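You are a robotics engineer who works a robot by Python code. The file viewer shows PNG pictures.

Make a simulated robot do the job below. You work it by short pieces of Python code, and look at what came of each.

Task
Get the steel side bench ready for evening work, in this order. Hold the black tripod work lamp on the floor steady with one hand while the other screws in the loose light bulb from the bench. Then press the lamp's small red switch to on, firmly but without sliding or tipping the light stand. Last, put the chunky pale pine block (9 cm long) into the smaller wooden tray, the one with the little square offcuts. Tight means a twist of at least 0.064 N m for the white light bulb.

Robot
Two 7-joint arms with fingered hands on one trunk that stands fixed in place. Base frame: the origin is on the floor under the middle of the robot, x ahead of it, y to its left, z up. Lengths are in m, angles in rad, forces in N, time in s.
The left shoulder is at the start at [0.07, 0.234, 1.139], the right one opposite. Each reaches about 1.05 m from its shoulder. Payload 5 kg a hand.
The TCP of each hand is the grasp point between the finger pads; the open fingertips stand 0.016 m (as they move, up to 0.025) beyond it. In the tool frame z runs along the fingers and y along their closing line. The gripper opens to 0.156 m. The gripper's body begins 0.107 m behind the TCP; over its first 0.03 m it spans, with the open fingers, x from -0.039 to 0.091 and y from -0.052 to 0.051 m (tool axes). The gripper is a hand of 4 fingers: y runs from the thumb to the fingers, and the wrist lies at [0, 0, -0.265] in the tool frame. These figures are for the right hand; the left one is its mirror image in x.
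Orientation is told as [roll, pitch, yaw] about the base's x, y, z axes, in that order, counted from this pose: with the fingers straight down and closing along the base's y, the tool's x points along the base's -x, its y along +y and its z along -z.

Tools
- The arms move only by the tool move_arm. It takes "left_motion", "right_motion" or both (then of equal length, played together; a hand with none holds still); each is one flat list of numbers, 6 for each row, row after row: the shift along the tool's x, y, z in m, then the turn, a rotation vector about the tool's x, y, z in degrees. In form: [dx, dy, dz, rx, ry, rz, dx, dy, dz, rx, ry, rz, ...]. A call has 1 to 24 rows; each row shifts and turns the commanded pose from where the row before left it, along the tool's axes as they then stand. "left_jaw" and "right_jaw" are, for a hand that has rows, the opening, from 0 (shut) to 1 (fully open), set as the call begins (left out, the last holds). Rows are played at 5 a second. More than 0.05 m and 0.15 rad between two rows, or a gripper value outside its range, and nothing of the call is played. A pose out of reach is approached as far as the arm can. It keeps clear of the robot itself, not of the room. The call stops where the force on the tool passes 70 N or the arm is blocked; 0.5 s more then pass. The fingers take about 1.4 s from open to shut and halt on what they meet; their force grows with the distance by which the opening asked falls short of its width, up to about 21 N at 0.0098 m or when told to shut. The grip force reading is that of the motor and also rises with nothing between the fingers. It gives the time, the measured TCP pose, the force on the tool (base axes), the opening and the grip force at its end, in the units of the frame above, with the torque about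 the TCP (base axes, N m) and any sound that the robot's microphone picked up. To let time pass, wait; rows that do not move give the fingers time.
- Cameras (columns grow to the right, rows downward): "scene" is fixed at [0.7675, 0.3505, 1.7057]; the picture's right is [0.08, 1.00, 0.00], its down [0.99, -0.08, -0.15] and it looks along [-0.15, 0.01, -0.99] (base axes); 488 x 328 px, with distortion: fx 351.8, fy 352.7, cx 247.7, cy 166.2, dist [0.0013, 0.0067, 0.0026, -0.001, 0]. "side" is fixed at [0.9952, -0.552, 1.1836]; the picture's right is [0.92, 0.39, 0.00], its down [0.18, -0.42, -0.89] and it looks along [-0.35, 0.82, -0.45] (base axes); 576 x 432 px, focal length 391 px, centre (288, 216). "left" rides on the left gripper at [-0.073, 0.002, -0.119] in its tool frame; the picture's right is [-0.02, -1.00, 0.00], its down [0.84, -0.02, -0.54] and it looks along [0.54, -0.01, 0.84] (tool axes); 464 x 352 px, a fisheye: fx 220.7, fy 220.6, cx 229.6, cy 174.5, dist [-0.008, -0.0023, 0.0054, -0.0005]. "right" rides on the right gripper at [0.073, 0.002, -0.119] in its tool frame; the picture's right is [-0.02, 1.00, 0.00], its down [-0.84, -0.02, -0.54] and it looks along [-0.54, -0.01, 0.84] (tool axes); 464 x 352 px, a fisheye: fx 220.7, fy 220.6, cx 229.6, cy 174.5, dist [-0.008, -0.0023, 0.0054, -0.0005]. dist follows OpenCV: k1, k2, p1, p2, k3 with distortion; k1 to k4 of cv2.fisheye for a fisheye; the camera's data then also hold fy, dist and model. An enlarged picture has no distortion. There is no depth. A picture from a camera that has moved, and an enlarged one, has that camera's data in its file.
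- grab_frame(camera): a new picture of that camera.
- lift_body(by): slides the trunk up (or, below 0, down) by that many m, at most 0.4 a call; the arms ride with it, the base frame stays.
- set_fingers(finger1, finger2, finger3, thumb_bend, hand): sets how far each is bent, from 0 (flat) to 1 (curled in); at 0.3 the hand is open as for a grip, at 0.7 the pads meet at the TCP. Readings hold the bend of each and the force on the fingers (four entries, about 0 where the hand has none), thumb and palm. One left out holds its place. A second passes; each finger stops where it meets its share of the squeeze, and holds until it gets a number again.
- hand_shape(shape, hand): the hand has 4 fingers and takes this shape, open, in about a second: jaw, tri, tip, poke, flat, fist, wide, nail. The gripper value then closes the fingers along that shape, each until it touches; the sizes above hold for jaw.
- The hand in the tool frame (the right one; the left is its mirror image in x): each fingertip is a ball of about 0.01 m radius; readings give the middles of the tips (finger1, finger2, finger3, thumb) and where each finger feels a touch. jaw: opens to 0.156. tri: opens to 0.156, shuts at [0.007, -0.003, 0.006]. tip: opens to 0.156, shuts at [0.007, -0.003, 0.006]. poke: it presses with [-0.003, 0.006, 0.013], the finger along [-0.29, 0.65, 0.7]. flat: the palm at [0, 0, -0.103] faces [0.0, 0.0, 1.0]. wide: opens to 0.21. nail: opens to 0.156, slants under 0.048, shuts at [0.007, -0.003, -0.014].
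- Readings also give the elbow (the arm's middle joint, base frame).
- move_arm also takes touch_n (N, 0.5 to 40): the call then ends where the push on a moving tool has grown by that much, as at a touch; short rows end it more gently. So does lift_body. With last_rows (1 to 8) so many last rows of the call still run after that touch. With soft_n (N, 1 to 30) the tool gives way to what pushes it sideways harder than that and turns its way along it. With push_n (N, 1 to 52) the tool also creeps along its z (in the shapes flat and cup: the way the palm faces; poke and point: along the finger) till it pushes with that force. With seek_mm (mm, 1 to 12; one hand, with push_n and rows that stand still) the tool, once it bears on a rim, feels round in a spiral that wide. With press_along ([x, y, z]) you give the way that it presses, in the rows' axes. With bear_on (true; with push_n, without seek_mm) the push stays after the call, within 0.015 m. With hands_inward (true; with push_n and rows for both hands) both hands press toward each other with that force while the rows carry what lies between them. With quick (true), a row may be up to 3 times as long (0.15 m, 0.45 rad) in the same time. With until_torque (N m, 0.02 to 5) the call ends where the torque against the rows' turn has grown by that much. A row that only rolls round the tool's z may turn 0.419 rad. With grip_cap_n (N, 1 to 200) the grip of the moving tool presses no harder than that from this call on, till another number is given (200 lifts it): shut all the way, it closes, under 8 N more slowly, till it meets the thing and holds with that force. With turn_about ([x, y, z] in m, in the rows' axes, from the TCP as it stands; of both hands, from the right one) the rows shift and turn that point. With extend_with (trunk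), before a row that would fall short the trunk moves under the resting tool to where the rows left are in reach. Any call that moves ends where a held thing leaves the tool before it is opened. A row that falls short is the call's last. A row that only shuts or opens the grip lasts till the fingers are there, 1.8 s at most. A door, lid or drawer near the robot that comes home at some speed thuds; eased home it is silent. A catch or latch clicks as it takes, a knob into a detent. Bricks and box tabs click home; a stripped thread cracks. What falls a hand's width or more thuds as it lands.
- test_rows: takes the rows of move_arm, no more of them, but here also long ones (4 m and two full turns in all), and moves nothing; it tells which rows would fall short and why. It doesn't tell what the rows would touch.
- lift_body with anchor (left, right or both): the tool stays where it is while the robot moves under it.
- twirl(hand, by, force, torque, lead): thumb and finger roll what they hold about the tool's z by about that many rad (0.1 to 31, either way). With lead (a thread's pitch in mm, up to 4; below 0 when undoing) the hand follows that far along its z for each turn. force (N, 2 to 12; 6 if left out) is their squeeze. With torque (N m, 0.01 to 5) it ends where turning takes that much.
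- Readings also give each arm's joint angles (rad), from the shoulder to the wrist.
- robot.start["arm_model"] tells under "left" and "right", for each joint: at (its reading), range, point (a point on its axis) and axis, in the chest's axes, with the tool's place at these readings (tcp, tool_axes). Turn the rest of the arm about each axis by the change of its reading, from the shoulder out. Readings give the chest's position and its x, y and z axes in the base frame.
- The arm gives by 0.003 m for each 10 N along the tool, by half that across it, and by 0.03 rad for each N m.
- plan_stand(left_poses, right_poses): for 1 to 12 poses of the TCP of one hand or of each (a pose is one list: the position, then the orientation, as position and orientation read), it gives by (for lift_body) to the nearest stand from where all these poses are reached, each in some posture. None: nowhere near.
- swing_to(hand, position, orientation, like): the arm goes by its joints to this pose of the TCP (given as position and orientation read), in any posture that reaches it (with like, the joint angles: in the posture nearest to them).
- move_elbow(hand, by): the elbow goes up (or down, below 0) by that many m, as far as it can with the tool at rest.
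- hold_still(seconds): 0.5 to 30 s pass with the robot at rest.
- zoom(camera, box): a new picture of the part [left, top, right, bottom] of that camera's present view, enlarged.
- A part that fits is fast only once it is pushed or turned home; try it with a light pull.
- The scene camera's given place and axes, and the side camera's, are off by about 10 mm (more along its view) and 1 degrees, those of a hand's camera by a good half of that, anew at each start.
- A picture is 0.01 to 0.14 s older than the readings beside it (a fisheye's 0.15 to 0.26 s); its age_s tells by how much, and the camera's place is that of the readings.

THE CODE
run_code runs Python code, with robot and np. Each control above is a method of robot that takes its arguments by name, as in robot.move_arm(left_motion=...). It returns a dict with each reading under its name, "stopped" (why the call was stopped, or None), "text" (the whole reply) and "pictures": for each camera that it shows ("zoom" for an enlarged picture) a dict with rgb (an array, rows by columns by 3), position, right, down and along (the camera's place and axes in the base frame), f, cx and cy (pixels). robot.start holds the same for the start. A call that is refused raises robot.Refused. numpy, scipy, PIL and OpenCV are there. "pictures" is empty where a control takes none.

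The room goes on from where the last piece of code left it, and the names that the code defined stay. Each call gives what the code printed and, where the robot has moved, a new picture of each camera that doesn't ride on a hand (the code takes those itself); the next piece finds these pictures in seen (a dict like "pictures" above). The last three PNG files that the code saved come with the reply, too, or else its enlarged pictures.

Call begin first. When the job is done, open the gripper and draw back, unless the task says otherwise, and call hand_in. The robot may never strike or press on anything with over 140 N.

Request:
begin()

```text
The code runs in /workdir/runs/start0.
time_s: 0.0
left_position: [0.4241, 0.4357, 1.0574]
left_orientation: [0.0, 0.0, -0.001]
left_ft_force: [0.5, -0.2, -0.9]
left_moment: [0.0, -0.03, -0.02]
left_grip_width: 0.1559
left_grasp_force: 0.0
left_shape: jaw
left_bend: [0.3, 0.3, 0.3, 0.3]
left_finger forces: [0.0, 0.0, 0.1, 0.1, 0.1, 0.0]
left_fingertips: [[-0.0222, 0.0875, 0.0064], [0.0216, 0.0885, 0.0056], [0.0221, -0.0875, 0.0065], [-0.0216, -0.088, 0.0061]]
left_joint angles: [-1.075, 1.482, 1.534, 1.943, -1.438, 2.011, -1.258]
left_elbow: [0.0734, 0.5871, 1.1388]
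right_position: [0.6174, 0.0197, 1.0638]
right_orientation: [0.0, 0.0, -0.002]
right_ft_force: [0.3, -0.7, -1.0]
right_moment: [0.0, 0.0, 0.02]
right_grip_width: 0.1556
right_grasp_force: 0.1
right_shape: jaw
right_bend: [0.3, 0.3, 0.3, 0.3]
right_finger forces: [0.0, 0.0, 0.0, 0.0, 0.0, 0.1]
right_fingertips: [[0.0219, 0.0871, 0.0061], [-0.0221, 0.0867, 0.0058], [-0.0218, -0.0874, 0.0063], [0.0213, -0.0868, 0.0066]]
right_joint angles: [1.555, 0.328, -1.127, 1.616, 1.576, -2.011, -0.284]
right_elbow: [0.4104, -0.3185, 1.1477]
trunk travel left (down, up): [-0.525, 0.415]
chest position: [0.0001, 0.0001, 1.14]
chest axes: [[1.0, -0.0004, -0.0001], [0.0004, 1.0, -0.0002], [0.0001, 0.0002, 1.0]]
at 0 s; pictures: scene, side
```

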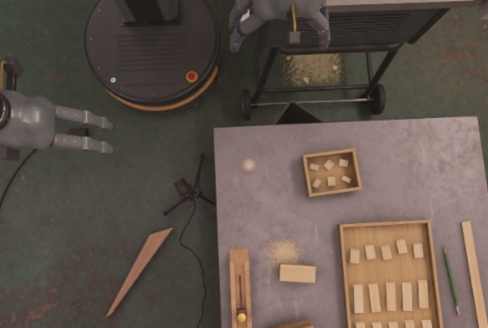

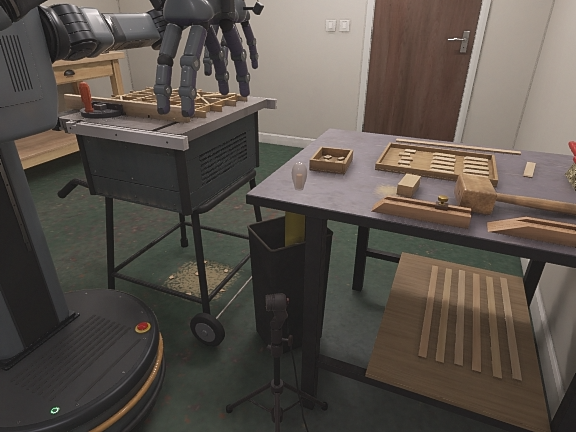

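```python
import numpy as np, json
from PIL import Image
print({k:(v if k!='pictures' else None) for k,v in robot.start.items() if k not in('text',)})
for c,p in robot.start['pictures'].items():
    print(c,{k:v for k,v in p.items() if k!='rgb'})
z1=robot.zoom(camera='side',box=[216,270,356,432])
z2=robot.zoom(camera='scene',box=[150,140,270,240])
z3=robot.zoom(camera='side',box=[260,130,380,220])
```

```text
{'stopped': None, 'time_s': 0.0, 'left_position': [0.4241, 0.4357, 1.0574], 'left_orientation': [0.0, 0.0, -0.001], 'left_ft_force': [0.5, -0.2, -0.9], 'left_moment': [0.0, -0.03, -0.02], 'left_grip_width': 0.1559, 'left_grasp_force': 0.0, 'left_shape': 'jaw', 'left_bend': [0.3, 0.3, 0.3, 0.3], 'left_finger forces': [0.0, 0.0, 0.1, 0.1, 0.1, 0.0], 'left_fingertips': [[-0.0222, 0.0875, 0.0064], [0.0216, 0.0885, 0.0056], [0.0221, -0.0875, 0.0065], [-0.0216, -0.088, 0.0061]], 'left_joint angles': [-1.075, 1.482, 1.534, 1.943, -1.438, 2.011, -1.258], 'left_elbow': [0.0734, 0.5871, 1.1388], 'right_position': [0.6174, 0.0197, 1.0638], 'right_orientation': [0.0, 0.0, -0.002], 'right_ft_force': [0.3, -0.7, -1.0], 'right_moment': [0.0, 0.0, 0.02], 'right_grip_width': 0.1556, 'right_grasp_force': 0.1, 'right_shape': 'jaw', 'right_bend': [0.3, 0.3, 0.3, 0.3], 'right_finger forces': [0.0, 0.0, 0.0, 0.0, 0.0, 0.1], 'right_fingertips': [[0.0219, 0.0871, 0.0061], [-0.0221, 0.0867, 0.0058], [-0.0218, -0.0874, 0.0063], [0.0213, -0.0868, 0.0066]], 'right_joint angles': [1.555, 0.328, -1.127, 1.616, 1.576, -2.011, -0.284], 'right_elbow': [0.4104, -0.3185, 1.1477], 'trunk travel left (down, up)': [-0.525, 0.415], 'chest position': [0.0001, 0.0001, 1.14], 'chest axes': [[1.0, -0.0004, -0.0001], [0.0004, 1.0, -0.0002], [0.0001, 0.0002, 1.0]], 'pictures': None, 'arm_model': {'left': {'at':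 [-1.07582, 1.48213, 1.53345, 1.94185, -1.4378, 2.00992, -1.25838], 'range': [[-1.15192, 2.96706], [-0.40143, 2.56563], [-2.56563, 2.56563], [0.03491, 2.51327], [-2.86234, 2.86234], [-2.00713, 2.00713], [-3.00197, 3.00197]], 'point': [[0.0698, 0.1568, 0.0001], [0.0698, 0.2334, 0.0001], [0.0616, 0.3384, -0.0043], [0.0718, 0.5863, -0.0001], [0.1965, 0.5801, 0.0614], [0.423, 0.4355, 0.1836], [0.4231, 0.4355, 0.1286]], 'axis': [[0.0, -1.0, -0.0002], [0.4752, 0.0002, -0.8799], [0.0779, -0.9961, 0.0419], [0.4421, -0.0031, -0.8969], [-0.861, 0.2788, -0.4254], [0.3078, 0.9514, 0.0006], [-0.0004, -0.0004, 1.0]], 'slides': [False, False, False, False, False, False, False], 'tcp': [0.4231, 0.4356, -0.081], 'tool_axes': [[-1.0, 0.0005, -0.0004], [0.0005, 1.0, 0.0004], [0.0004, 0.0004, -1.0]]}, 'right': {'at': [1.55544, 0.32812, -1.12696, 1.61617, 1.57586, -2.0101, -0.28431], 'range': [[-1.15192, 2.96706], [-0.40143, 2.56563], [-2.56563, 2.56563], [0.03491, 2.51327], [-2.86234, 2.86234], [-2.00713, 2.00713], [-3.00197, 3.00197]], 'point': [[0.0698, -0.1572, 0.0001], [0.0698, -0.2338, 0.0], [0.1696, -0.2678, -0.0015], [0.4122, -0.319, 0.0089], [0.4781, -0.2109, 0.0666], [0.6163, 0.0197, 0.1889], [0.6163, 0.0197, 0.1339]], 'axis': [[0.0, -1.0, -0.0002], [-0.0152, 0.0002, -0.9999], [0.9465, -0.3223, -0.0144], [-0.1247, -0.4067, 0.905], [0.2543, 0.8685, 0.4254], [0.9597, -0.2811, 0.0003], [0.0003, 0.0001, -1.0]], 'slides': [False, False, False, False, False, False, False], 'tcp': [0.6164, 0.0197, -0.0757], 'tool_axes': [[-1.0, 0.0006, -0.0003], [0.0006, 1.0, 0.0001], [0.0003, 0.0001, -1.0]]}}}
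scene {'position': array([0.7675, 0.3505, 1.7057]), 'right': array([0.0812, 0.9967, 0.    ]), 'down': array([ 0.9859, -0.0803, -0.1466]), 'along': array([-0.1461,  0.0119, -0.9892]), 'f': 351.8, 'cx': 247.7, 'cy': 166.2, 'fy': 352.7, 'dist': array([ 0.0013,  0.0067,  0.0026, -0.001 ,  0.    ]), 'model': 'radial', 'age_s': 0.054}
right {'position': array([0.5444, 0.0231, 1.1821]), 'right': array([ 0.0238,  0.9997, -0.0021]), 'down': array([ 0.8387, -0.0188,  0.5444]), 'along': array([ 0.5442, -0.0147, -0.8388]), 'f': 220.7, 'cx': 229.6, 'cy': 174.5, 'fy': 220.6, 'dist': array([-0.008 , -0.0023,  0.0054, -0.0005]), 'model': 'fisheye', 'age_s': 0.218}
left {'position': array([0.496 , 0.4385, 1.1778]), 'right': array([ 2.250e-02, -9.997e-01, -5.000e-04]), 'down': array([-0.8388, -0.0191,  0.5442]), 'along': array([-0.544 , -0.0118, -0.839 ]), 'f': 220.7, 'cx': 229.6, 'cy': 174.5, 'fy': 220.6, 'dist': array([-0.008 , -0.0023,  0.0054, -0.0005]), 'model': 'fisheye', 'age_s': 0.2}
side {'position': array([ 0.9952, -0.552 ,  1.1836]), 'right': array([0.9202, 0.3913, 0.    ]), 'down': array([ 0.1774, -0.4171, -0.8914]), 'along': array([-0.3488,  0.8203, -0.4532]), 'f': 390.9, 'cx': 288.0, 'cy': 216.0, 'age_s': 0.025}
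at 0 s; pictures: 002_zoom.png, 003_zoom.png, 004_zoom.png
```

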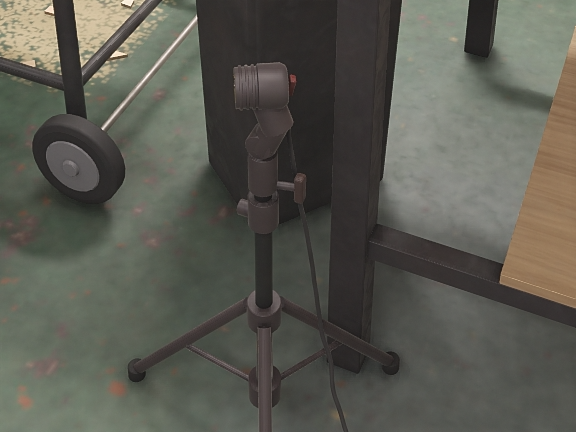

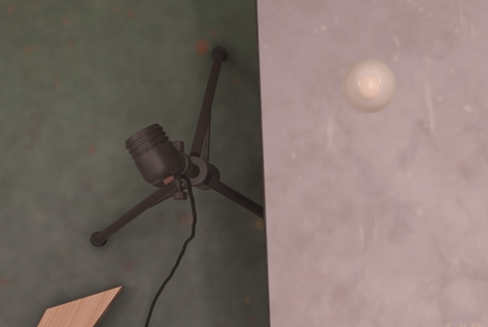

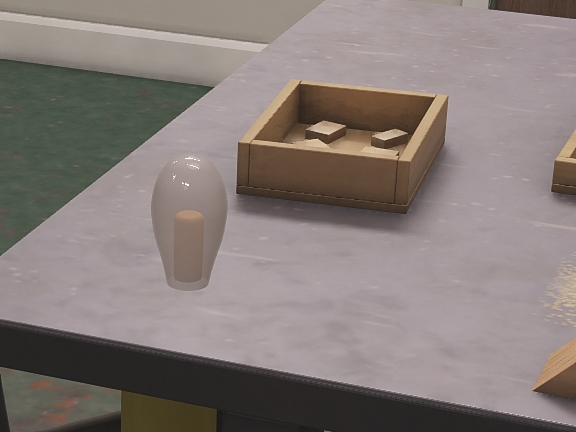

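```python
import cv2
from scipy.spatial.transform import Rotation as Rot
np.set_printoptions(precision=4,suppress=True)
def ray(p,u,v):
    f=p['f']; fy=p.get('fy',f)
    K=np.array([[f,0,p['cx']],[0,fy,p['cy']],[0,0,1.]])
    m=p.get('model')
    pt=np.array([[[u,v]]],float)
    if m=='fisheye':
        x,y=(u-p['cx'])/f,(v-p['cy'])/fy
        td=np.hypot(x,y); k=p['dist']; t=td
        for i in range(20): t=td/(1+k[0]*t**2+k[1]*t**4+k[2]*t**6+k[3]*t**8)
        d=np.array([x/td*np.sin(t),y/td*np.sin(t),np.cos(t)]) if td>1e-9 else np.array([0,0,1.])
    elif m=='radial':
        x,y=cv2.undistortPoints(pt,K,np.array(p['dist']))[0,0]; d=np.array([x,y,1.])
    else:
        d=np.array([(u-p['cx'])/f,(v-p['cy'])/fy,1.])
    w=d[0]*np.array(p['right'])+d[1]*np.array(p['down'])+d[2]*np.array(p['along'])
    return np.array(p['position'],float),w/np.linalg.norm(w)
def proj(p,X):
    d=np.array(X,float)-p['position']; c=np.array([d@p['right'],d@p['down'],d@p['along']])
    f=p['f']; fy=p.get('fy',f); m=p.get('model')
    if m=='fisheye':
        r=np.hypot(c[0],c[1]); t=np.arctan2(r,c[2]); k=p['dist']; td=t*(1+k[0]*t**2+k[1]*t**4+k[2]*t**6+k[3]*t**8)
        x,y=c[0]/r*td,c[1]/r*td
    elif m=='radial':
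        x,y=c[0]/c[2],c[1]/c[2]; k=p['dist']; r2=x*x+y*y; s=1+k[0]*r2+k[1]*r2*r2+k[4]*r2**3
        x,y=x*s+2*k[2]*x*y+k[3]*(r2+2*x*x), y*s+k[2]*(r2+2*y*y)+2*k[3]*x*y
    else: x,y=c[0]/c[2],c[1]/c[2]
    return np.array([f*x+p['cx'],fy*y+p['cy']])
def tri(*rays):
    A=np.zeros((3,3));b=np.zeros(3)
    for o,d in rays:
        M=np.eye(3)-np.outer(d,d);A+=M;b+=M@o
    X=np.linalg.solve(A,b)
    return X,np.array([np.linalg.norm(np.cross(X-o,d)) for o,d in rays])
def onz(r,z):
    o,d=r; return o+d*(z-o[2])/d[2]
def zm(cam,box):
    return robot.zoom(camera=cam,box=box)['pictures']['zoom']
Z1=zm('side',[252,284,312,329]); Z2=zm('scene',[165,170,215,204]); Z3=zm('side',[270,153,330,198])
for Z in (Z1,Z2,Z3): print({k:v for k,v in Z.items() if k!='rgb'},Z['rgb'].shape)
```

```text
{'position': array([ 0.9952, -0.552 ,  1.1836]), 'right': array([0.9202, 0.3913, 0.    ]), 'down': array([ 0.1774, -0.4171, -0.8914]), 'along': array([-0.3488,  0.8203, -0.4532]), 'f': 3752.6, 'cx': 345.6, 'cy': -652.8, 'age_s': 0.025} (432, 576, 3)
{'position': array([0.7675, 0.3505, 1.7057]), 'right': array([0.0812, 0.9967, 0.    ]), 'down': array([ 0.9859, -0.0803, -0.1466]), 'along': array([-0.1461,  0.0119, -0.9892]), 'f': 3401.9, 'cx': 801.3, 'cy': -36.5, 'age_s': 0.054} (327, 488, 3)
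{'position': array([ 0.9952, -0.552 ,  1.1836]), 'right': array([0.9202, 0.3913, 0.    ]), 'down': array([ 0.1774, -0.4171, -0.8914]), 'along': array([-0.3488,  0.8203, -0.4532]), 'f': 3752.6, 'cx': 172.8, 'cy': 604.8, 'age_s': 0.025} (432, 576, 3)
at 0 s; pictures: 005_zoom.png, 006_zoom.png, 007_zoom.png
```

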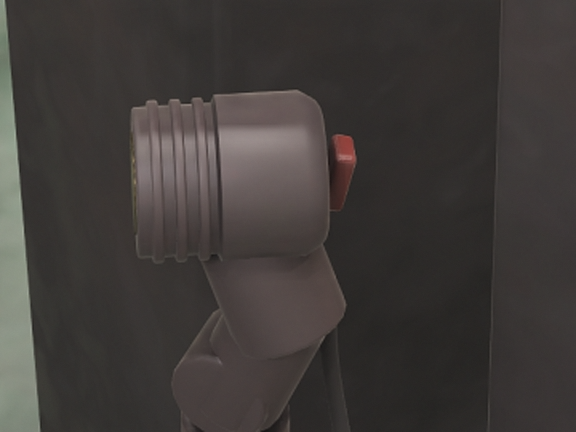

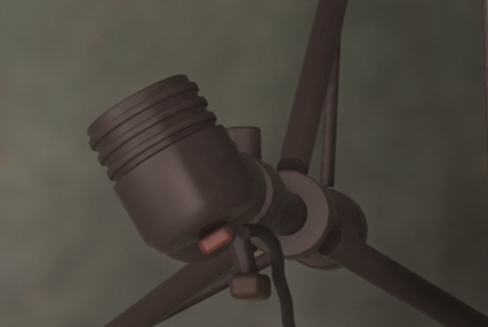

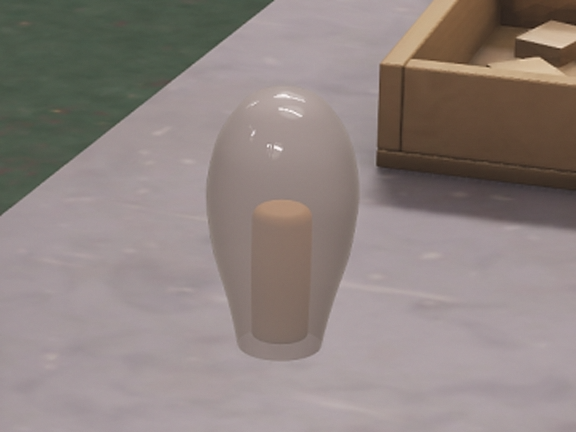

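```python
S=robot.start['pictures']['scene'];D=robot.start['pictures']['side']
print('switch',tri(ray(Z1,345,150),ray(Z2,215,241)))
print('sock mouth centre',tri(ray(Z1,134,183),ray(Z2,137,105)))
print('bench corner',tri(ray(S,214,128),ray(D,247,194)))
print('bench corner2',tri(ray(S,478,117),ray(D,329,129)))
Z4=zm('scene',[228,150,270,180])
Z5=zm('scene',[260,130,400,224])
Z6=zm('scene',[220,230,366,328])
```

```text
switch (array([0.6833, 0.1615, 0.5541]), array([0.0078, 0.0078]))
sock mouth centre (array([0.6341, 0.1365, 0.5465]), array([0.0078, 0.0078]))
bench corner (array([0.5194, 0.2797, 0.7663]), array([0.0037, 0.0037]))
bench corner2 (array([0.5324, 1.0011, 0.7694]), array([0.0116, 0.0116]))
at 0 s; pictures: 008_zoom.png, 009_zoom.png, 010_zoom.png
```

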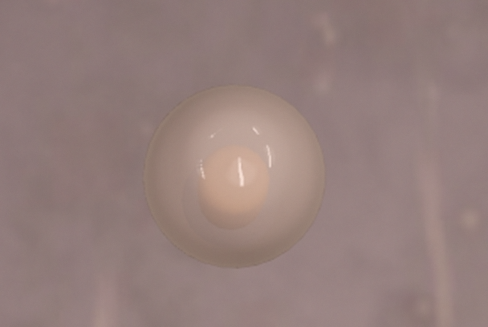

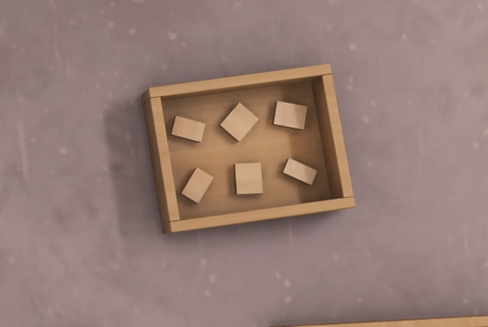

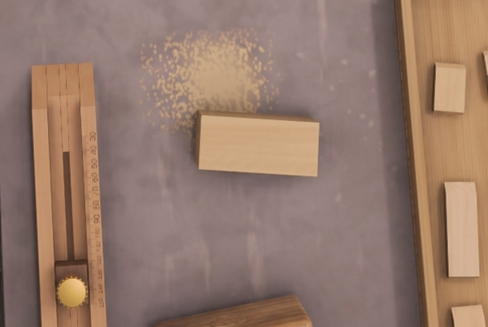

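```python
B,e=tri(ray(Z3,283,195),ray(Z4,235,177));print('bulb mid',B,e)
d=np.linalg.norm(B-D['position']);print('dia',153/3752.6*(B-D['position'])@D['along'], 180/Z4['f']*(B-S['position'])@S['along'])
o,dd=ray(Z3,280,345); t=((B-o)[:2]@dd[:2])/(dd[:2]@dd[:2]);print('bottom',o+t*dd)
o,dd=ray(Z3,284,92); t=((B-o)[:2]@dd[:2])/(dd[:2]@dd[:2]);print('top',o+t*dd)
print('neck dia',86/3752.6*(B-D['position'])@D['along'])
def save(p,name,scale=1):
    im=Image.fromarray(p['rgb'] if isinstance(p,dict) else p)
    if scale!=1: im=im.resize((int(im.width*scale),int(im.height*scale)),Image.LANCZOS)
    im.save(name)
def grab(c): return robot.grab_frame(camera=c)['pictures'][c]
L=grab('left');R=grab('right');save(L,'L.png',2);save(R,'R.png',2)
```

```text
bulb mid [0.6375 0.3631 0.8125] [0.0018 0.0018]
dia 0.042549844060831295 0.04221389817041429
bottom [0.6389 0.3636 0.767 ]
top [0.639  0.3637 0.8422]
neck dia 0.023916905811970535
at 0 s; pictures: L.png, R.png
```

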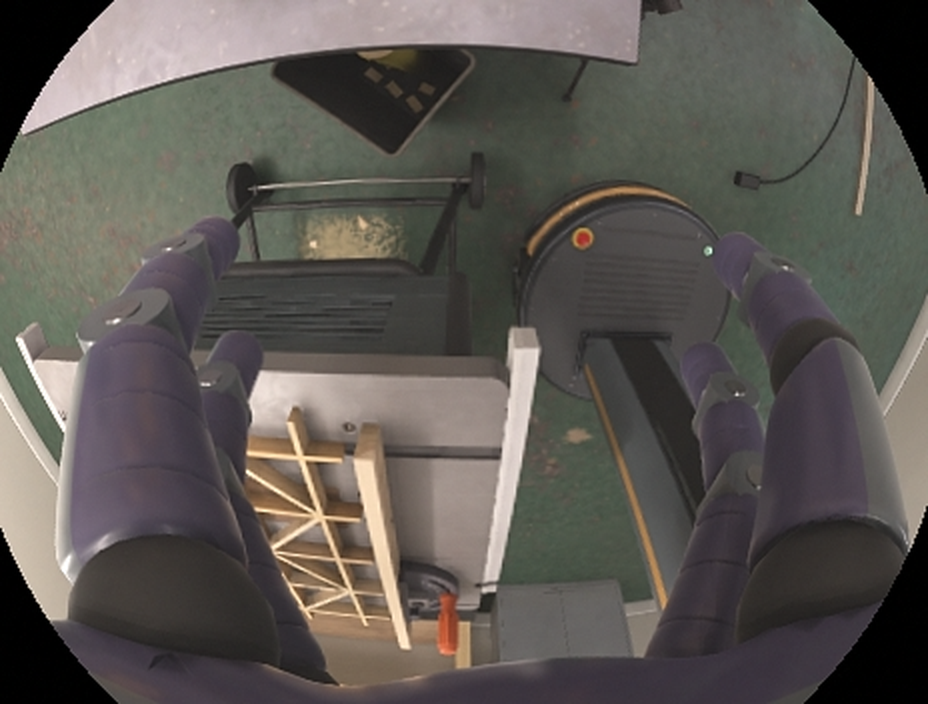

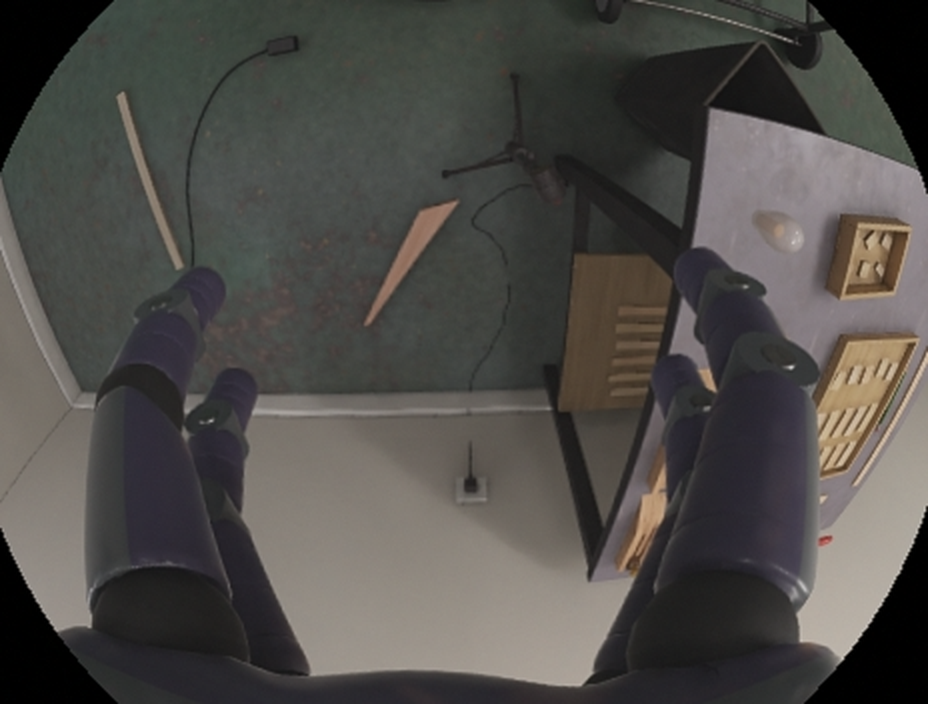

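```python
R0=np.diag([-1.,1,-1])
def o2R(o): return Rot.from_euler('xyz',o).as_matrix()@R0
def R2o(R): return Rot.from_matrix(R@R0.T).as_euler('xyz')
AM=robot.start['arm_model']
def fk(h,q,chest):
    m=AM[h]; T=np.eye(4); pts=[];axs=[]
    for i in range(7):
        a=np.array(m['axis'][i]);a=a/np.linalg.norm(a);p=np.array(m['point'][i])
        pts.append(T[:3,:3]@p+T[:3,3]+chest);axs.append(T[:3,:3]@a)
        Ri=Rot.from_rotvec(a*(q[i]-m['at'][i])).as_matrix();Ti=np.eye(4);Ti[:3,:3]=Ri;Ti[:3,3]=p-Ri@p
        T=T@Ti
    return T[:3,:3]@np.array(m['tcp'])+T[:3,3]+chest, T[:3,:3]@np.array(m['tool_axes']).T, np.array(pts),np.array(axs)
for h in('left','right'):
    print(fk(h,robot.start[h+'_joint angles'],np.array([0,0,1.14]))[:3])
# obstacles
Zs=zm('side',[40,60,290,248])
print('fence rail near end',tri(ray(L,524/2,335/2),ray(D,183,143)))
print('rail far end',tri(ray(L,28/2,328/2),ray(D,271,100)))
print('bin corner',tri(ray(S,292,102),ray(D,248,226),ray(L,392/2,152/2),ray(R,758/2,43/2)))
print('foot back',tri(ray(S,203,155),ray(D,228,408),ray(R,514/2,76/2)))
print('bench corner',tri(ray(S,214,128),ray(D,247,194),ray(R,709/2,108/2),ray(L,638/2,62/2)))
print('estop',tri(ray(S,191,76),ray(D,143,327),ray(L,582/2,238/2)))
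```

```text
(array([0.4228, 0.4355, 1.0594]), array([[-1.    ,  0.0009,  0.0008],
       [ 0.0009,  1.    ,  0.0014],
       [-0.0008,  0.0014, -1.    ]]), array([[0.0698, 0.1568, 1.1401],
       [0.0698, 0.2334, 1.1401],
       [0.0616, 0.3384, 1.1357],
       [0.0718, 0.5863, 1.1399],
       [0.1964, 0.58  , 1.2016],
       [0.4226, 0.4351, 1.324 ],
       [0.4227, 0.4351, 1.269 ]]))
(array([0.6163, 0.0195, 1.064 ]), array([[-1.    ,  0.0009, -0.0006],
       [ 0.0009,  1.    , -0.0007],
       [ 0.0006, -0.0007, -1.    ]]), array([[ 0.0698, -0.1572,  1.1401],
       [ 0.0698, -0.2338,  1.14  ],
       [ 0.1696, -0.2678,  1.1385],
       [ 0.4122, -0.319 ,  1.1487],
       [ 0.4781, -0.2109,  1.2064],
       [ 0.6164,  0.0197,  1.3286],
       [ 0.6164,  0.0197,  1.2736]]))
fence rail near end (array([0.2804, 0.3692, 0.8449]), array([0.0149, 0.0149]))
rail far end (array([0.3174, 0.9071, 0.8927]), array([0.0161, 0.0161]))
bin corner (array([0.3899, 0.5311, 0.5105]), array([0.0157, 0.0116, 0.021 , 0.0142]))
foot back (array([0.4751, 0.1583, 0.0478]), array([0.0237, 0.006 , 0.0181]))
bench corner (array([0.5317, 0.2744, 0.7705]), array([0.0149, 0.0046, 0.0072, 0.0145]))
estop (array([0.1811, 0.1607, 0.2846]), array([0.0261, 0.0036, 0.027 ]))
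at 0 s; pictures: 013_zoom.png
```

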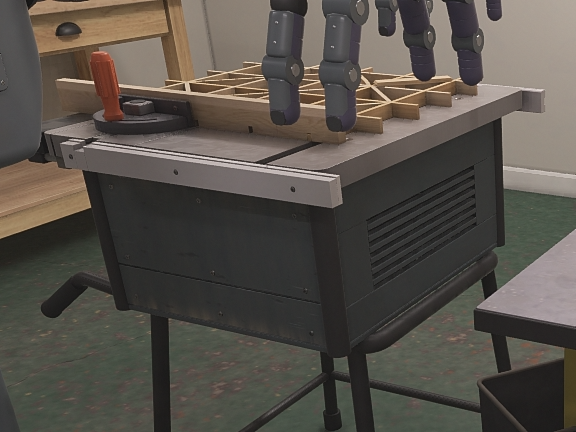

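```python
def unit(v): v=np.array(v,float);return v/np.linalg.norm(v)
def frame(z,x):
    z=unit(z);x=np.array(x,float);x=unit(x-(x@z)*z);return np.column_stack([x,np.cross(z,x),z])
def ik(h,P,Rm,chest,q0,it=150):
    q=np.array(q0,float);rg=np.array(AM[h]['range'])
    for i in range(it):
        p,R_,pts,ax=fk(h,q,chest)
        e=np.r_[P-p,0.3*Rot.from_matrix(Rm@R_.T).as_rotvec()]
        if np.linalg.norm(e)<2e-4: return q,True
        J=np.vstack([np.cross(ax,p-pts).T,0.3*ax.T])
        dq=J.T@np.linalg.solve(J@J.T+1e-4*np.eye(6),e)
        m=np.abs(dq).max()
        if m>0.3:dq*=0.3/m
        q=np.clip(q+dq,rg[:,0]+0.01,rg[:,1]-0.01)
    return q,False
rng=np.random.default_rng(0)
def iks(h,P,Rm,cz,n=30):
    out=[];rg=np.array(AM[h]['range']);ch=np.array([0,0,cz])
    for k in range(n):
        q,ok=ik(h,np.array(P,float),Rm,ch,rng.uniform(rg[:,0],rg[:,1]),60)
        if ok: out.append((q,fk(h,q,ch)[2][3],np.minimum(q-rg[:,0],rg[:,1]-q)[:6].min()))
    out.sort(key=lambda t:-t[2]);return out
ST=dict(robot.start)
def upd(r):
    for k,v in r.items():
        if k not in('pictures','text'): ST[k]=v
    return r
def pose(h): return np.array(ST[h+'_position']),o2R(ST[h+'_orientation'])
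def rows_between(P0,Ra,P1,Rb,step=0.04,astep=0.13,n=None):
    rv=Rot.from_matrix(Ra.T@Rb).as_rotvec()
    if n is None:n=int(max(1,np.ceil(np.linalg.norm(P1-P0)/step),np.ceil(np.linalg.norm(rv)/astep)))
    rows=[];Rc=Ra
    for i in range(n):
        rows.append(list(Rc.T@(P1-P0)/n)+list(np.degrees(rv/n)));Rc=Rc@Rot.from_rotvec(rv/n).as_matrix()
    return rows
def flat(rows): return [float(x) for r in rows for x in r]
def show(h,r=None):
    r=r or ST
    print(h,'t',r['time_s'],'stop',r['stopped'],'p',r[h+'_position'],'o',r[h+'_orientation'],'F',r[h+'_ft_force'],'M',r[h+'_moment'],'w',r[h+'_grip_width'],'g',r[h+'_grasp_force'],'ff',r[h+'_finger forces'],'q',r[h+'_joint angles'],'el',r[h+'_elbow'],'cz',r['chest position'][2])
def goto(h,P=None,Rm=None,jaw=None,step=0.04,astep=0.13,quiet=False,**kw):
    P0,Ra=pose(h);P=P0 if P is None else np.array(P,float);Rm=Ra if Rm is None else Rm
    rows=rows_between(P0,Ra,P,Rm,step,astep)
    for i in range(0,len(rows),24):
        a={h+'_motion':flat(rows[i:i+24])}
        if jaw is not None:a[h+'_jaw']=jaw
        r=upd(robot.move_arm(**a,**kw))
        if r['stopped']:break
    if not quiet or r['stopped']:show(h)
    return r
def test(h,P,Rm):
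    P0,Ra=pose(h);rows=rows_between(P0,Ra,np.array(P,float),Rm)
    if len(rows)>24: rows=rows_between(P0,Ra,np.array(P,float),Rm,n=24)
    print(robot.test_rows(**{h+'_motion':flat(rows)})['text'])
M0=np.array([0.634,0.137,0.547]);A0=unit([0.89,0.45,0])
for cz in(1.14,1.03):
    print('cz',cz)
    for s in iks('left',M0-0.05*A0,frame(A0,[0,0,-1]),cz)[:8]:print(s[0].round(2),s[1].round(2),round(s[2],2))
```

```text
cz 1.14
[ 0.2   0.23 -1.12  1.28  1.83  1.47  0.4 ] [0.15 0.28 0.8 ] 0.53
[ 0.48  0.25 -1.74  0.96 -0.81 -1.67 -2.32] [0.23 0.29 0.83] 0.34
[ 0.59  0.26 -1.68  1.23  2.34  1.74  0.56] [0.26 0.29 0.85] 0.26
[ 0.7   0.2  -2.16  1.02 -0.41 -1.79 -2.18] [0.28 0.28 0.86] 0.22
[-0.2  -0.39  0.11  1.04 -2.82 -0.91 -2.14] [0.04 0.1  0.81] 0.01
[-0.22 -0.39 -0.19  1.22  0.69  0.9   0.61] [0.03 0.09 0.82] 0.01
cz 1.03
[ 0.1   0.36 -1.01  1.7   1.84  1.46  0.12] [0.12 0.33 0.7 ] 0.54
[ 0.15  0.38 -1.06  1.7   1.88  1.5   0.13] [0.14 0.34 0.7 ] 0.51
[ 0.21  0.41 -1.13  1.7   1.94  1.55  0.15] [0.15 0.35 0.71] 0.45
[-0.32 -0.11 -0.48  1.7   1.25  0.94  0.13] [-0.01  0.18  0.69] 0.29
[ 0.62  0.46 -1.58  1.67  2.29  1.82  0.31] [0.26 0.36 0.76] 0.19
[ 1.33 -0.05 -2.5   1.48 -2.85  1.97  1.03] [0.4  0.2  0.92] 0.01
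[ 1.33 -0.05 -2.5   1.48 -2.85  1.97  1.03] [0.4  0.2  0.92] 0.01
[ 1.33 -0.05 -2.5   1.48 -2.85  1.97  1.03] [0.4  0.2  0.92] 0.01
at 0 s; pictures: none, as the robot has not moved
```

```python
VIEWS={}
goto('left',[0.76,0.40,1.0],R0)
goto('left',[0.76,0.38,0.90],R0)
robot.hold_still(seconds=0.5)
L1=grab('left');VIEWS['L1']=L1;save(L1,'L.png',2)
u,v=proj(L1,[0.6385,0.3635,0.80]);print(u,v)
ZL1=zm('left',[int(u-50),int(v-38),int(u+50),int(v+38)]);save(ZL1,'Z.png',1.5)
```

```text
left t 3.0 stop None p [0.7608, 0.3989, 0.9989] o [0.0, 0.0, 0.001] F [0.0, 0.2, 0.4] M [0.0, 0.01, 0.04] w 0.1559 g 0.2 ff [0.1, 0.0, 0.1, 0.1, 0.1, 0.0] q [-1.087, 2.468, 0.841, 0.805, -1.023, 1.553, -1.585] el [0.3361, 0.4322, 1.2572] cz 1.1401
left t 4.2 stop None p [0.7596, 0.3815, 0.901] o [0.0, 0.001, 0.001] F [0.0, 0.1, 0.3] M [0.03, -0.02, 0.02] w 0.1559 g 0.1 ff [0.0, 0.0, 0.0, 0.0, 0.0, 0.0] q [-1.162, 2.464, 0.759, 0.904, -0.977, 1.374, -1.538] el [0.3393, 0.4345, 1.2333] cz 1.1402
241.4279326752204 205.9357999313994
at 5 s; pictures: scene, side, L.png, Z.png
```

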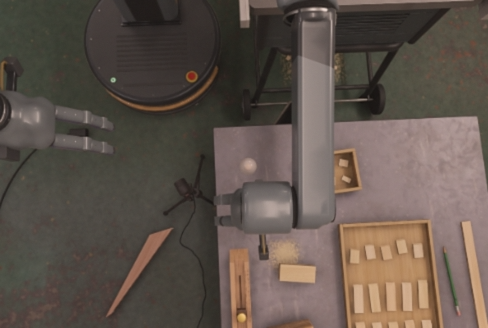

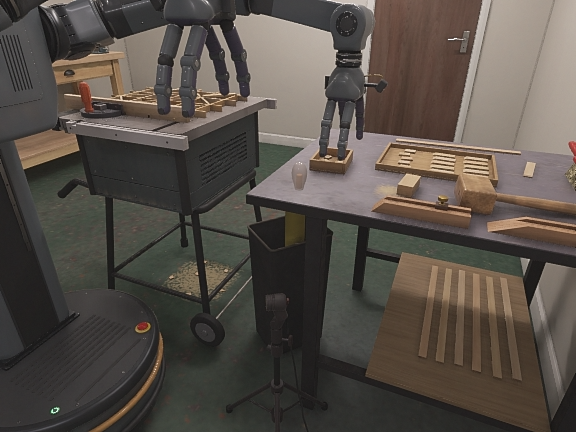

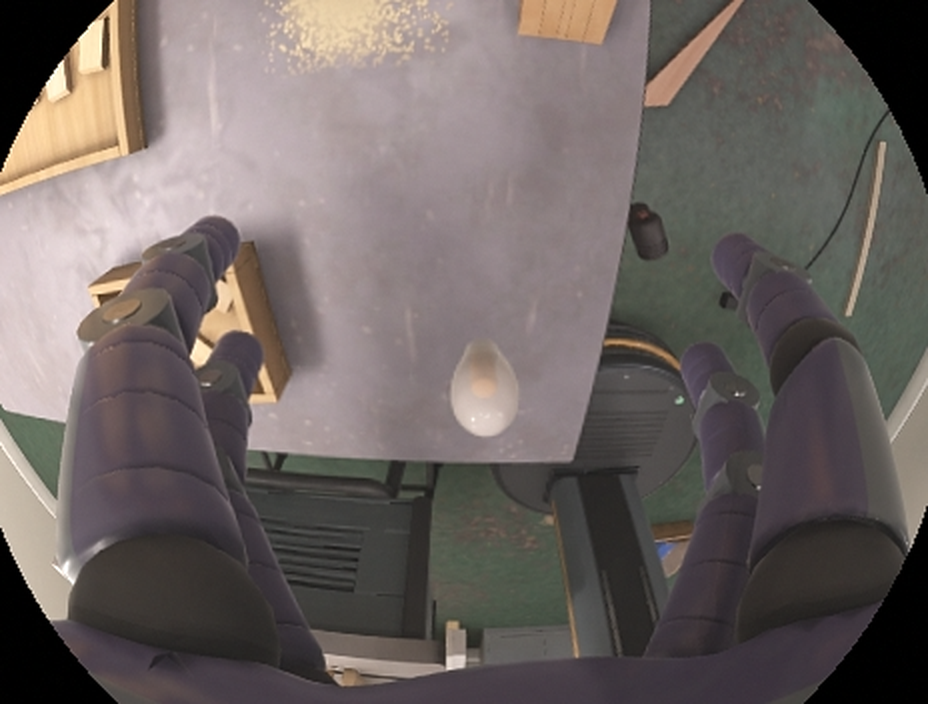

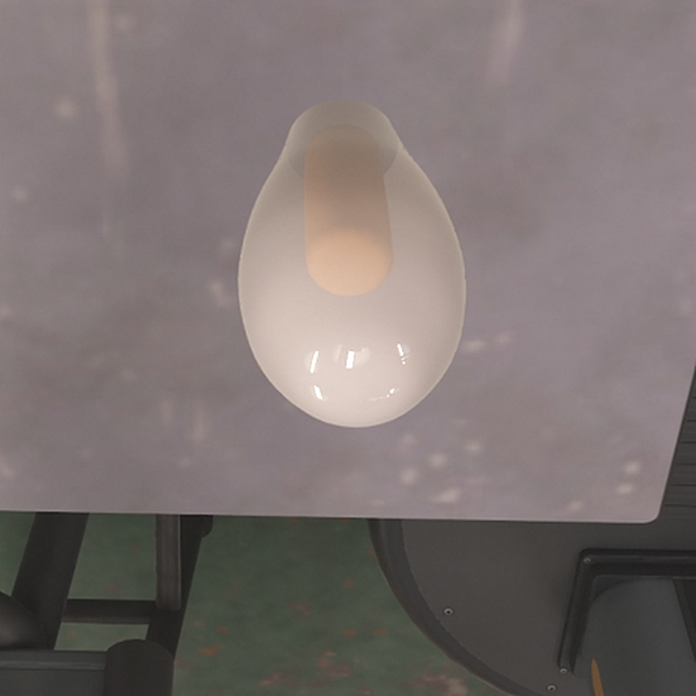

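```python
CAL={'left':[],'right':[]}
def snap(h):
    upd(robot.hold_still(seconds=0.5));p=dict(grab(h));p['P'],p['R']=pose(h);CAL[h].append(p);return p
snap('left')
for P,o in [([0.72,0.42,0.95],[0,0,0.6]),([0.66,0.46,0.95],[0,-0.3,0.9]),([0.70,0.45,0.96],[0.0,-0.45,0.0]),([0.70,0.36,0.95],[0.25,-0.3,-0.5]),([0.68,0.36,0.95],[0,0,-0.9]),([0.66,0.37,0.93],[0,0,0])]:
    goto('left',P,o2R(o));snap('left')
im=np.vstack([np.hstack([p['rgb'] for p in CAL['left'][1:4]]),np.hstack([p['rgb'] for p in CAL['left'][4:7]])]);save(im,'cal.png')
```

```text
left t 7.3 stop None p [0.7185, 0.4208, 0.9502] o [-0.001, -0.004, 0.598] F [-0.5, -0.7, -1.0] M [-0.03, -0.04, 0.01] w 0.1559 g 0.1 ff [0.0, 0.1, 0.0, 0.0, 0.1, 0.0] q [-0.967, 2.347, 0.651, 1.061, -0.984, 1.403, -0.949] el [0.2981, 0.4683, 1.2669] cz 1.1401
left t 9.1 stop None p [0.6598, 0.4581, 0.9503] o [-0.001, -0.297, 0.9] F [0.1, 0.0, 0.5] M [0.01, -0.01, -0.02] w 0.1559 g 0.0 ff [0.0, 0.0, 0.1, 0.0, 0.0, 0.1] q [-0.642, 2.138, 0.492, 1.517, -1.384, 1.26, -0.387] el [0.213, 0.5221, 1.2854] cz 1.1399
left t 11.6 stop None p [0.7001, 0.4521, 0.9602] o [-0.003, -0.452, 0.005] F [-0.2, -1.4, 0.7] M [-0.02, 0.01, -0.02] w 0.1559 g 0.2 ff [0.1, 0.1, 0.1, 0.1, 0.1, 0.1] q [-0.639, 1.93, 0.562, 1.548, -1.368, 1.03, -1.37] el [0.1741, 0.5563, 1.2364] cz 1.1396
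left t 13.9 stop None p [0.7022, 0.3593, 0.9478] o [0.254, -0.298, -0.507] F [0.2, 0.9, -0.6] M [0.0, -0.03, -0.01] w 0.1559 g 0.0 ff [0.0, 0.0, 0.1, 0.0, 0.1, 0.1] q [-0.721, 2.155, 0.607, 1.607, -1.381, 1.052, -1.595] el [0.2301, 0.5137, 1.2772] cz 1.1392
left t 16.5 stop None p [0.6795, 0.361, 0.9513] o [-0.001, -0.003, -0.896] F [0.2, 0.4, 0.0] M [-0.01, 0.02, -0.02] w 0.1559 g 0.0 ff [0.0, 0.1, 0.0, 0.0, 0.1, 0.0] q [-0.885, 2.285, 0.684, 1.306, -1.061, 1.389, -2.262] el [0.2747, 0.4866, 1.2752] cz 1.1392
left t 18.7 stop None p [0.6595, 0.3699, 0.9298] o [-0.003, -0.004, 0.0] F [-0.2, -0.5, -0.1] M [0.04, -0.01, -0.01] w 0.1559 g 0.0 ff [0.0, 0.1, 0.0, 0.1, 0.0, 0.1] q [-0.81, 2.264, 0.564, 1.389, -1.038, 1.319, -1.368] el [0.2597, 0.4915, 1.2812] cz 1.1392
at 19 s; pictures: scene, side, cal.png
```

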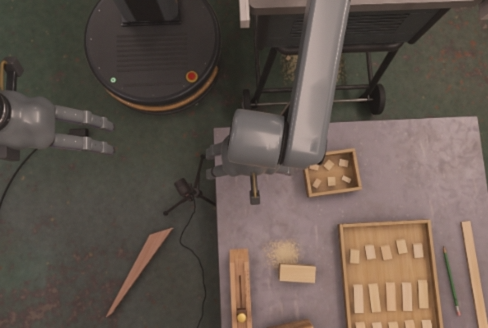

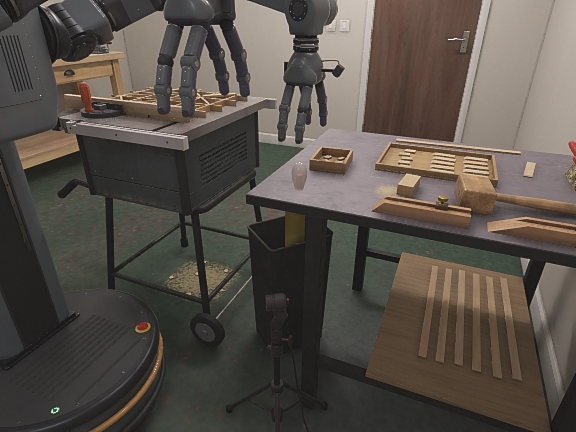

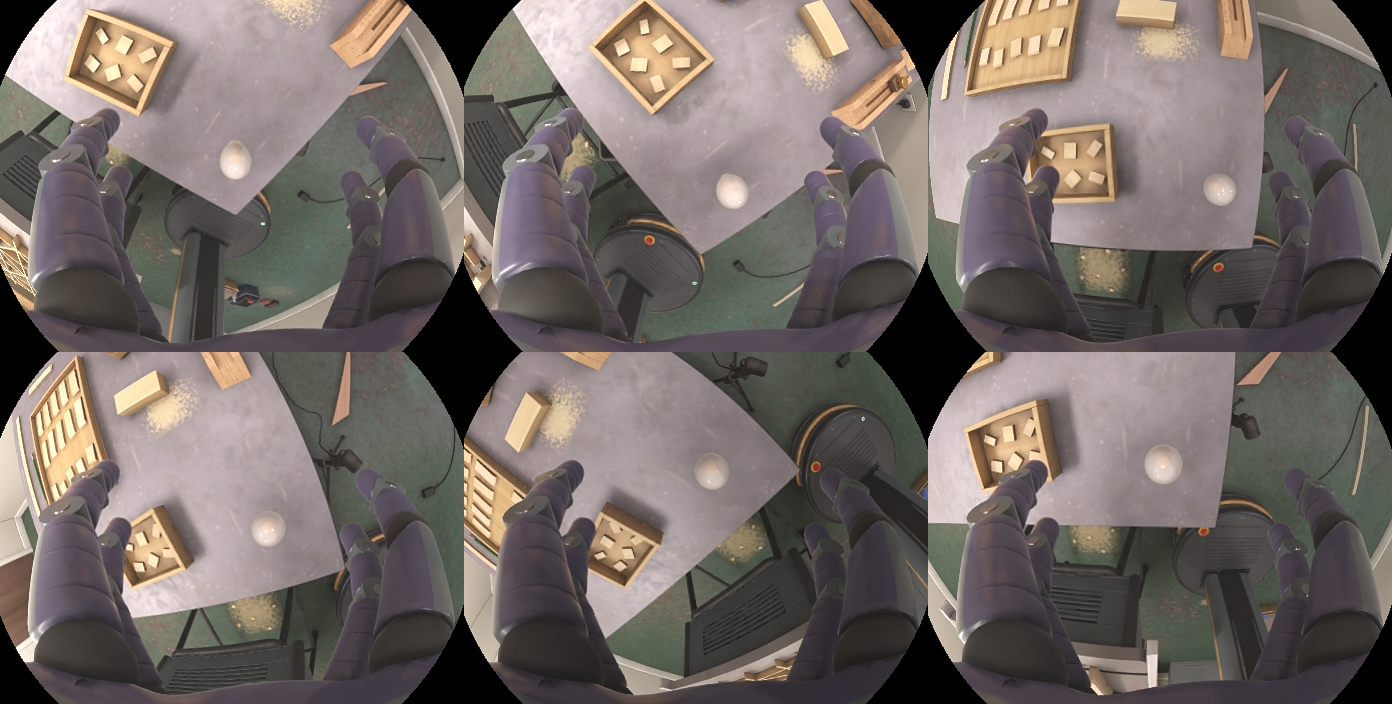

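```python
from scipy.optimize import least_squares
sift=cv2.SIFT_create(contrastThreshold=0.012)
def camR(p): return np.column_stack([p['right'],p['down'],p['along']])
def handmask(h,views):
    st=np.std([v['rgb'].astype(float).mean(2) for v in views],axis=0)
    m=np.ones((352,464),np.uint8)*255
    if h=='left':
        polys=[[(20,352),(25,200),(45,140),(100,100),(128,112),(120,160),(138,170),(135,270),(175,335),(320,322),(342,240),(335,170),(362,160),(350,115),(385,112),(440,170),(464,250),(464,352)]]
    else:
        polys=[[(20,352),(36,200),(60,150),(100,126),(118,135),(110,178),(135,185),(130,270),(165,330),(290,330),(322,240),(320,175),(338,165),(332,120),(370,122),(415,175),(420,310),(440,352)]]
    for p in polys: cv2.fillPoly(m,[np.array(p)],0)
    yy,xx=np.mgrid[:352,:464];m[np.hypot(xx-229.6,yy-174.5)>232]=0
    return m
def feats(p,mask=None):
    g=cv2.cvtColor(p['rgb'],cv2.COLOR_RGB2GRAY);g=cv2.resize(g,None,fx=2,fy=2,interpolation=cv2.INTER_CUBIC)
    mm=None if mask is None else cv2.resize(mask,None,fx=2,fy=2,interpolation=cv2.INTER_NEAREST)
    k,d=sift.detectAndCompute(g,mm)
    uv=np.array([[(x.pt[0]-0.25+0.5)/2-0.5,(x.pt[1]-0.25+0.5)/2-0.5] for x in k])
    Rc=camR(p);dirs=np.array([Rc.T@ray(p,u+PIXOFF,v+PIXOFF)[1] for u,v in uv])
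    return uv,d,dirs
PIXOFF=0.0
def calib(views,verbose=True):
    # views: list of (group,pic,feat)
    groups=sorted(set(g for g,_,_ in views));pairs=[]
    bf=cv2.BFMatcher()
    for i in range(len(views)):
        for j in range(i+1,len(views)):
            fi,fj=views[i][2],views[j][2]
            ms=[a for a,b in bf.knnMatch(fi[1],fj[1],k=2) if a.distance<0.78*b.distance]
            if not ms:continue
            di=np.array([fi[2][m.queryIdx] for m in ms]);dj=np.array([fj[2][m.trainIdx] for m in ms])
            pi,pj=views[i][1],views[j][1]
            wi=di@camR(pi).T;wj=dj@camR(pj).T;b=pj['position']-pi['position']
            if np.linalg.norm(b)<0.02:continue
            n=np.cross(b,wi);n/=np.linalg.norm(n,axis=1)[:,None];e=(n*wj).sum(1)
            k=np.abs(e)<0.06
            if k.sum()>=5:pairs.append((i,j,di[k],dj[k]))
    ng=len(groups);nv=len(views)
    def poses(x):
        out=[]
        for i,(g,p,_) in enumerate(views):
            c=x[6*groups.index(g):][:6].copy()
            if g in('left','right'): c=c+x[6*ng+6*i:][:6]
            Rc=camR(p);out.append((p['position']+Rc@c[:3],Rc@Rot.from_rotvec(c[3:]).as_matrix()))
        return out
    def epi(x):
        ps=poses(x);r=[]
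        for i,j,di,dj in pairs:
            wi=di@ps[i][1].T;wj=dj@ps[j][1].T;b=unit(ps[j][0]-ps[i][0])
            n1=np.cross(b,wi);n2=np.cross(b,wj)
            r.append((n1*wj).sum(1)/np.sqrt((n1**2).sum(1)+(n2**2).sum(1)))
        return r
    sig=np.r_[np.concatenate([[.006]*3+[.01]*3 if g in('left','right') else [.012]*3+[.02]*3 for g in groups]),np.tile([.0005]*3+[.0012]*3,nv)]
    x=np.zeros(6*ng+6*nv)
    for sc in(0.01,0.004,0.002):
        def res(x):
            e=np.concatenate(epi(x));e=np.sign(e)*np.sqrt(np.log1p((e/sc)**2))*sc/0.002
            return np.r_[e,x/sig]
        s=least_squares(res,x,x_scale=sig,max_nfev=25);x=s.x
    cov=np.linalg.inv(s.jac.T@s.jac)
    e=np.concatenate(epi(x));print('n',len(e),'inl',(np.abs(e)<0.003).sum(),'med',np.median(np.abs(e)))
    out={}
    for k,g in enumerate(groups):
        out[g]=x[6*k:6*k+6];print(g,out[g],'+-',np.sqrt(np.diag(cov))[6*k:6*k+6])
    return out
mL=handmask('left',CAL['left'])
VL=[('left',p,feats(p,mL)) for p in CAL['left']]
FS=[('scene',S,feats(S))]
COR=calib(VL)
COR=calib(VL+FS)
```

```text
n 2510 inl 2035 med 0.0005893493607931326
left [-0.0052  0.0061  0.0035 -0.0079 -0.0028  0.0005] +- [0.0005 0.0006 0.0013 0.0011 0.0013 0.002 ]
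n 2858 inl 2250 med 0.0006257029769712278
left [-0.0053  0.006   0.0036 -0.0083 -0.0026  0.0005] +- [0.0005 0.0006 0.0013 0.001  0.0013 0.002 ]
scene [-0.0071 -0.0035 -0.003  -0.0212  0.0179 -0.0285] +- [0.0014 0.002  0.0044 0.0018 0.0014 0.0023]
at 19 s; pictures: none, as the robot has not moved
```

```python
def cor(p,cam,base=None):
    # correct a picture (zoom or full) of camera cam; base = the full picture taken at the same pose (needed for re-aimed zooms)
    q=dict(p);c=COR.get(cam)
    if c is None:return q
    Rb=camR(base if base is not None else p);W=Rb@Rot.from_rotvec(c[3:]).as_matrix()@Rb.T
    q['position']=p['position']+Rb@c[:3]
    for k in('right','down','along'):q[k]=W@p[k]
    return q
def zat(cam,X,half,base=None):
    base=base or grab(cam);u,v=proj(cor(base,cam),X);H,Wd=base['rgb'].shape[:2]
    hy=half if cam in('left','right') else half*H/Wd
    b=[int(round(max(0,u-half))),int(round(max(0,v-hy))),int(round(min(Wd,u+half))),int(round(min(H,v+hy)))]
    return cor(zm(cam,b),cam,base)
print({k:v for k,v in ZL1.items() if k!='rgb'},ZL1['rgb'].shape)
ZL1c=cor(ZL1,'left',L1)
ZL2=zat('left',[0.6385,0.3635,0.80],36);save(ZL2,'Z.png',1.5)
print({k:v for k,v in ZL2.items() if k!='rgb'},ZL2['rgb'].shape)
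```

```text
{'position': array([0.832 , 0.3834, 1.021 ]), 'right': array([ 0.0234, -0.9997, -0.0016]), 'down': array([-0.8375, -0.0205,  0.546 ]), 'along': array([-0.5458, -0.0114, -0.8378]), 'f': 969.9, 'cx': 176.9, 'cy': 88.4, 'age_s': 0.195} (464, 464, 3)
{'position': array([0.7244, 0.3768, 1.0501]), 'right': array([ 0.0157, -0.9997, -0.0001]), 'down': array([-0.8348, -0.013 ,  0.5501]), 'along': array([-0.55  , -0.0086, -0.8352]), 'f': 1291.1, 'cx': 164.9, 'cy': 578.7, 'age_s': 0.192} (464, 464, 3)
at 19 s; pictures: Z.png
```

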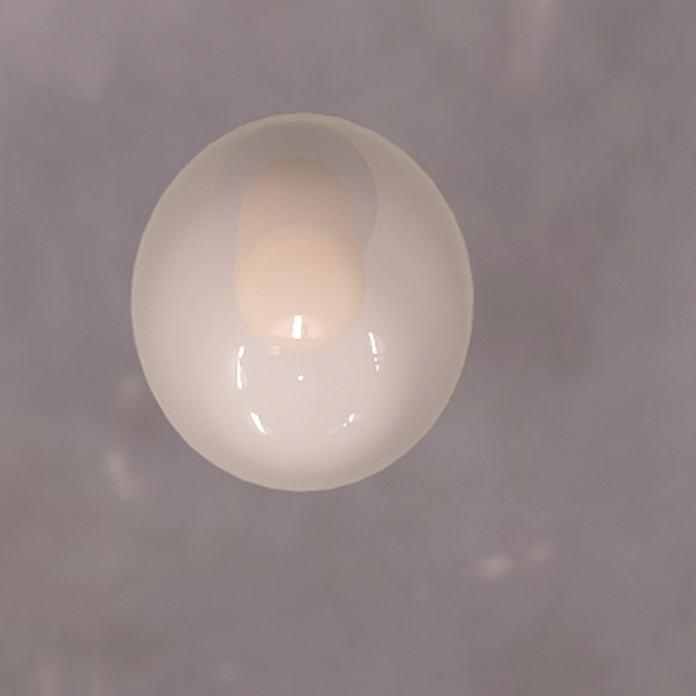

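```python
Sc=cor(S,'scene');Z4c=cor(Z4,'scene')
print('inner top',tri(ray(ZL1c,350/1.5,262/1.5),ray(ZL2,300/1.5,288/1.5),ray(Z4c,235,184)))
print('equator',tri(ray(ZL1c,352/1.5,280/1.5),ray(ZL2,302/1.5,301/1.5),ray(Z4c,235,177)))
print('neck',tri(ray(ZL1c,343/1.5,150/1.5),ray(ZL2,296/1.5,199/1.5)))
print('corner',tri(ray(ZL1c,657/1.5,521/1.5),ray(Sc,214,128),ray(cor(CAL['left'][1],'left'),237,214)))
snap('right')
for P,o in [([0.56,0.02,0.95],[0,0,0.5]),([0.55,0.02,0.85],[0.1,0.2,-0.4]),([0.55,0.03,0.76],[0,0,0.45]),([0.58,-0.02,0.70],[0.15,0.1,1.0])]:
    test('right',P,o2R(o))
    goto('right',P,o2R(o));snap('right')
im=np.vstack([np.hstack([p['rgb'] for p in CAL['right'][1:3]]),np.hstack([p['rgb'] for p in CAL['right'][3:5]])]);save(im,'cal.png',1.3)
```

```text
inner top (array([0.6522, 0.3697, 0.8055]), array([0.0005, 0.0012, 0.0011]))
equator (array([0.6513, 0.3696, 0.8096]), array([0.0004, 0.0009, 0.0011]))
neck (array([0.6522, 0.369 , 0.7671]), array([0.0003, 0.0003]))
corner (array([0.5371, 0.2829, 0.7635]), array([0.0009, 0.002 , 0.0022]))
every row is in reach
right fingertips at the last pose, as now bent (base frame): [[0.498, 0.086, 0.944], [0.536, 0.107, 0.944], [0.62, -0.046, 0.944], [0.581, -0.067, 0.944]]
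right t 21.0 stop None p [0.5604, 0.0203, 0.9502] o [0.001, 0.001, 0.499] F [-0.1, 0.1, -0.2] M [0.02, 0.04, 0.01] w 0.1556 g 0.0 ff [0.0, 0.0, 0.0, 0.0, 0.1, 0.0] q [1.592, 0.511, -1.422, 1.913, 1.641, -1.712, -0.663] el [0.3919, -0.3782, 1.1527] cz 1.1411
every row is in reach
right fingertips at the last pose, as now bent (base frame): [[0.563, 0.108, 0.856], [0.602, 0.091, 0.847], [0.532, -0.067, 0.831], [0.492, -0.05, 0.839]]
right t 23.7 stop None p [0.5488, 0.0189, 0.8476] o [0.097, 0.197, -0.403] F [-0.6, -0.3, -0.2] M [0.04, 0.01, -0.02] w 0.1556 g 0.1 ff [0.0, 0.0, 0.0, 0.0, 0.0, 0.0] q [1.429, 0.602, -1.477, 1.904, 1.649, -1.497, 0.134] el [0.3745, -0.4075, 1.0998] cz 1.1416
every row is in reach
right fingertips at the last pose, as now bent (base frame): [[0.491, 0.099, 0.755], [0.531, 0.119, 0.755], [0.607, -0.038, 0.755], [0.567, -0.057, 0.755]]
right t 26.0 stop None p [0.5492, 0.029, 0.7606] o [0.001, 0.003, 0.456] F [0.6, -0.8, -1.4] M [0.0, -0.04, 0.02] w 0.1556 g 0.0 ff [0.0, 0.1, 0.0, 0.1, 0.1, 0.0] q [1.403, 0.489, -1.67, 1.897, 1.375, -1.454, -0.599] el [0.3908, -0.3689, 1.0838] cz 1.1394
every row is in reach
right fingertips at the last pose, as now bent (base frame): [[0.495, 0.011, 0.71], [0.519, 0.048, 0.705], [0.662, -0.047, 0.679], [0.639, -0.084, 0.683]]
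right t 28.1 stop None p [0.5783, -0.0183, 0.7012] o [0.155, 0.1, 1.006] F [-0.5, -0.4, -0.1] M [0.0, 0.0, 0.01] w 0.1556 g 0.1 ff [0.0, 0.0, 0.0, 0.1, 0.1, 0.1] q [1.347, 0.478, -1.686, 1.649, 1.525, -1.44, -1.393] el [0.3867, -0.3658, 1.0623] cz 1.1394
at 29 s; pictures: scene, side, cal.png
```

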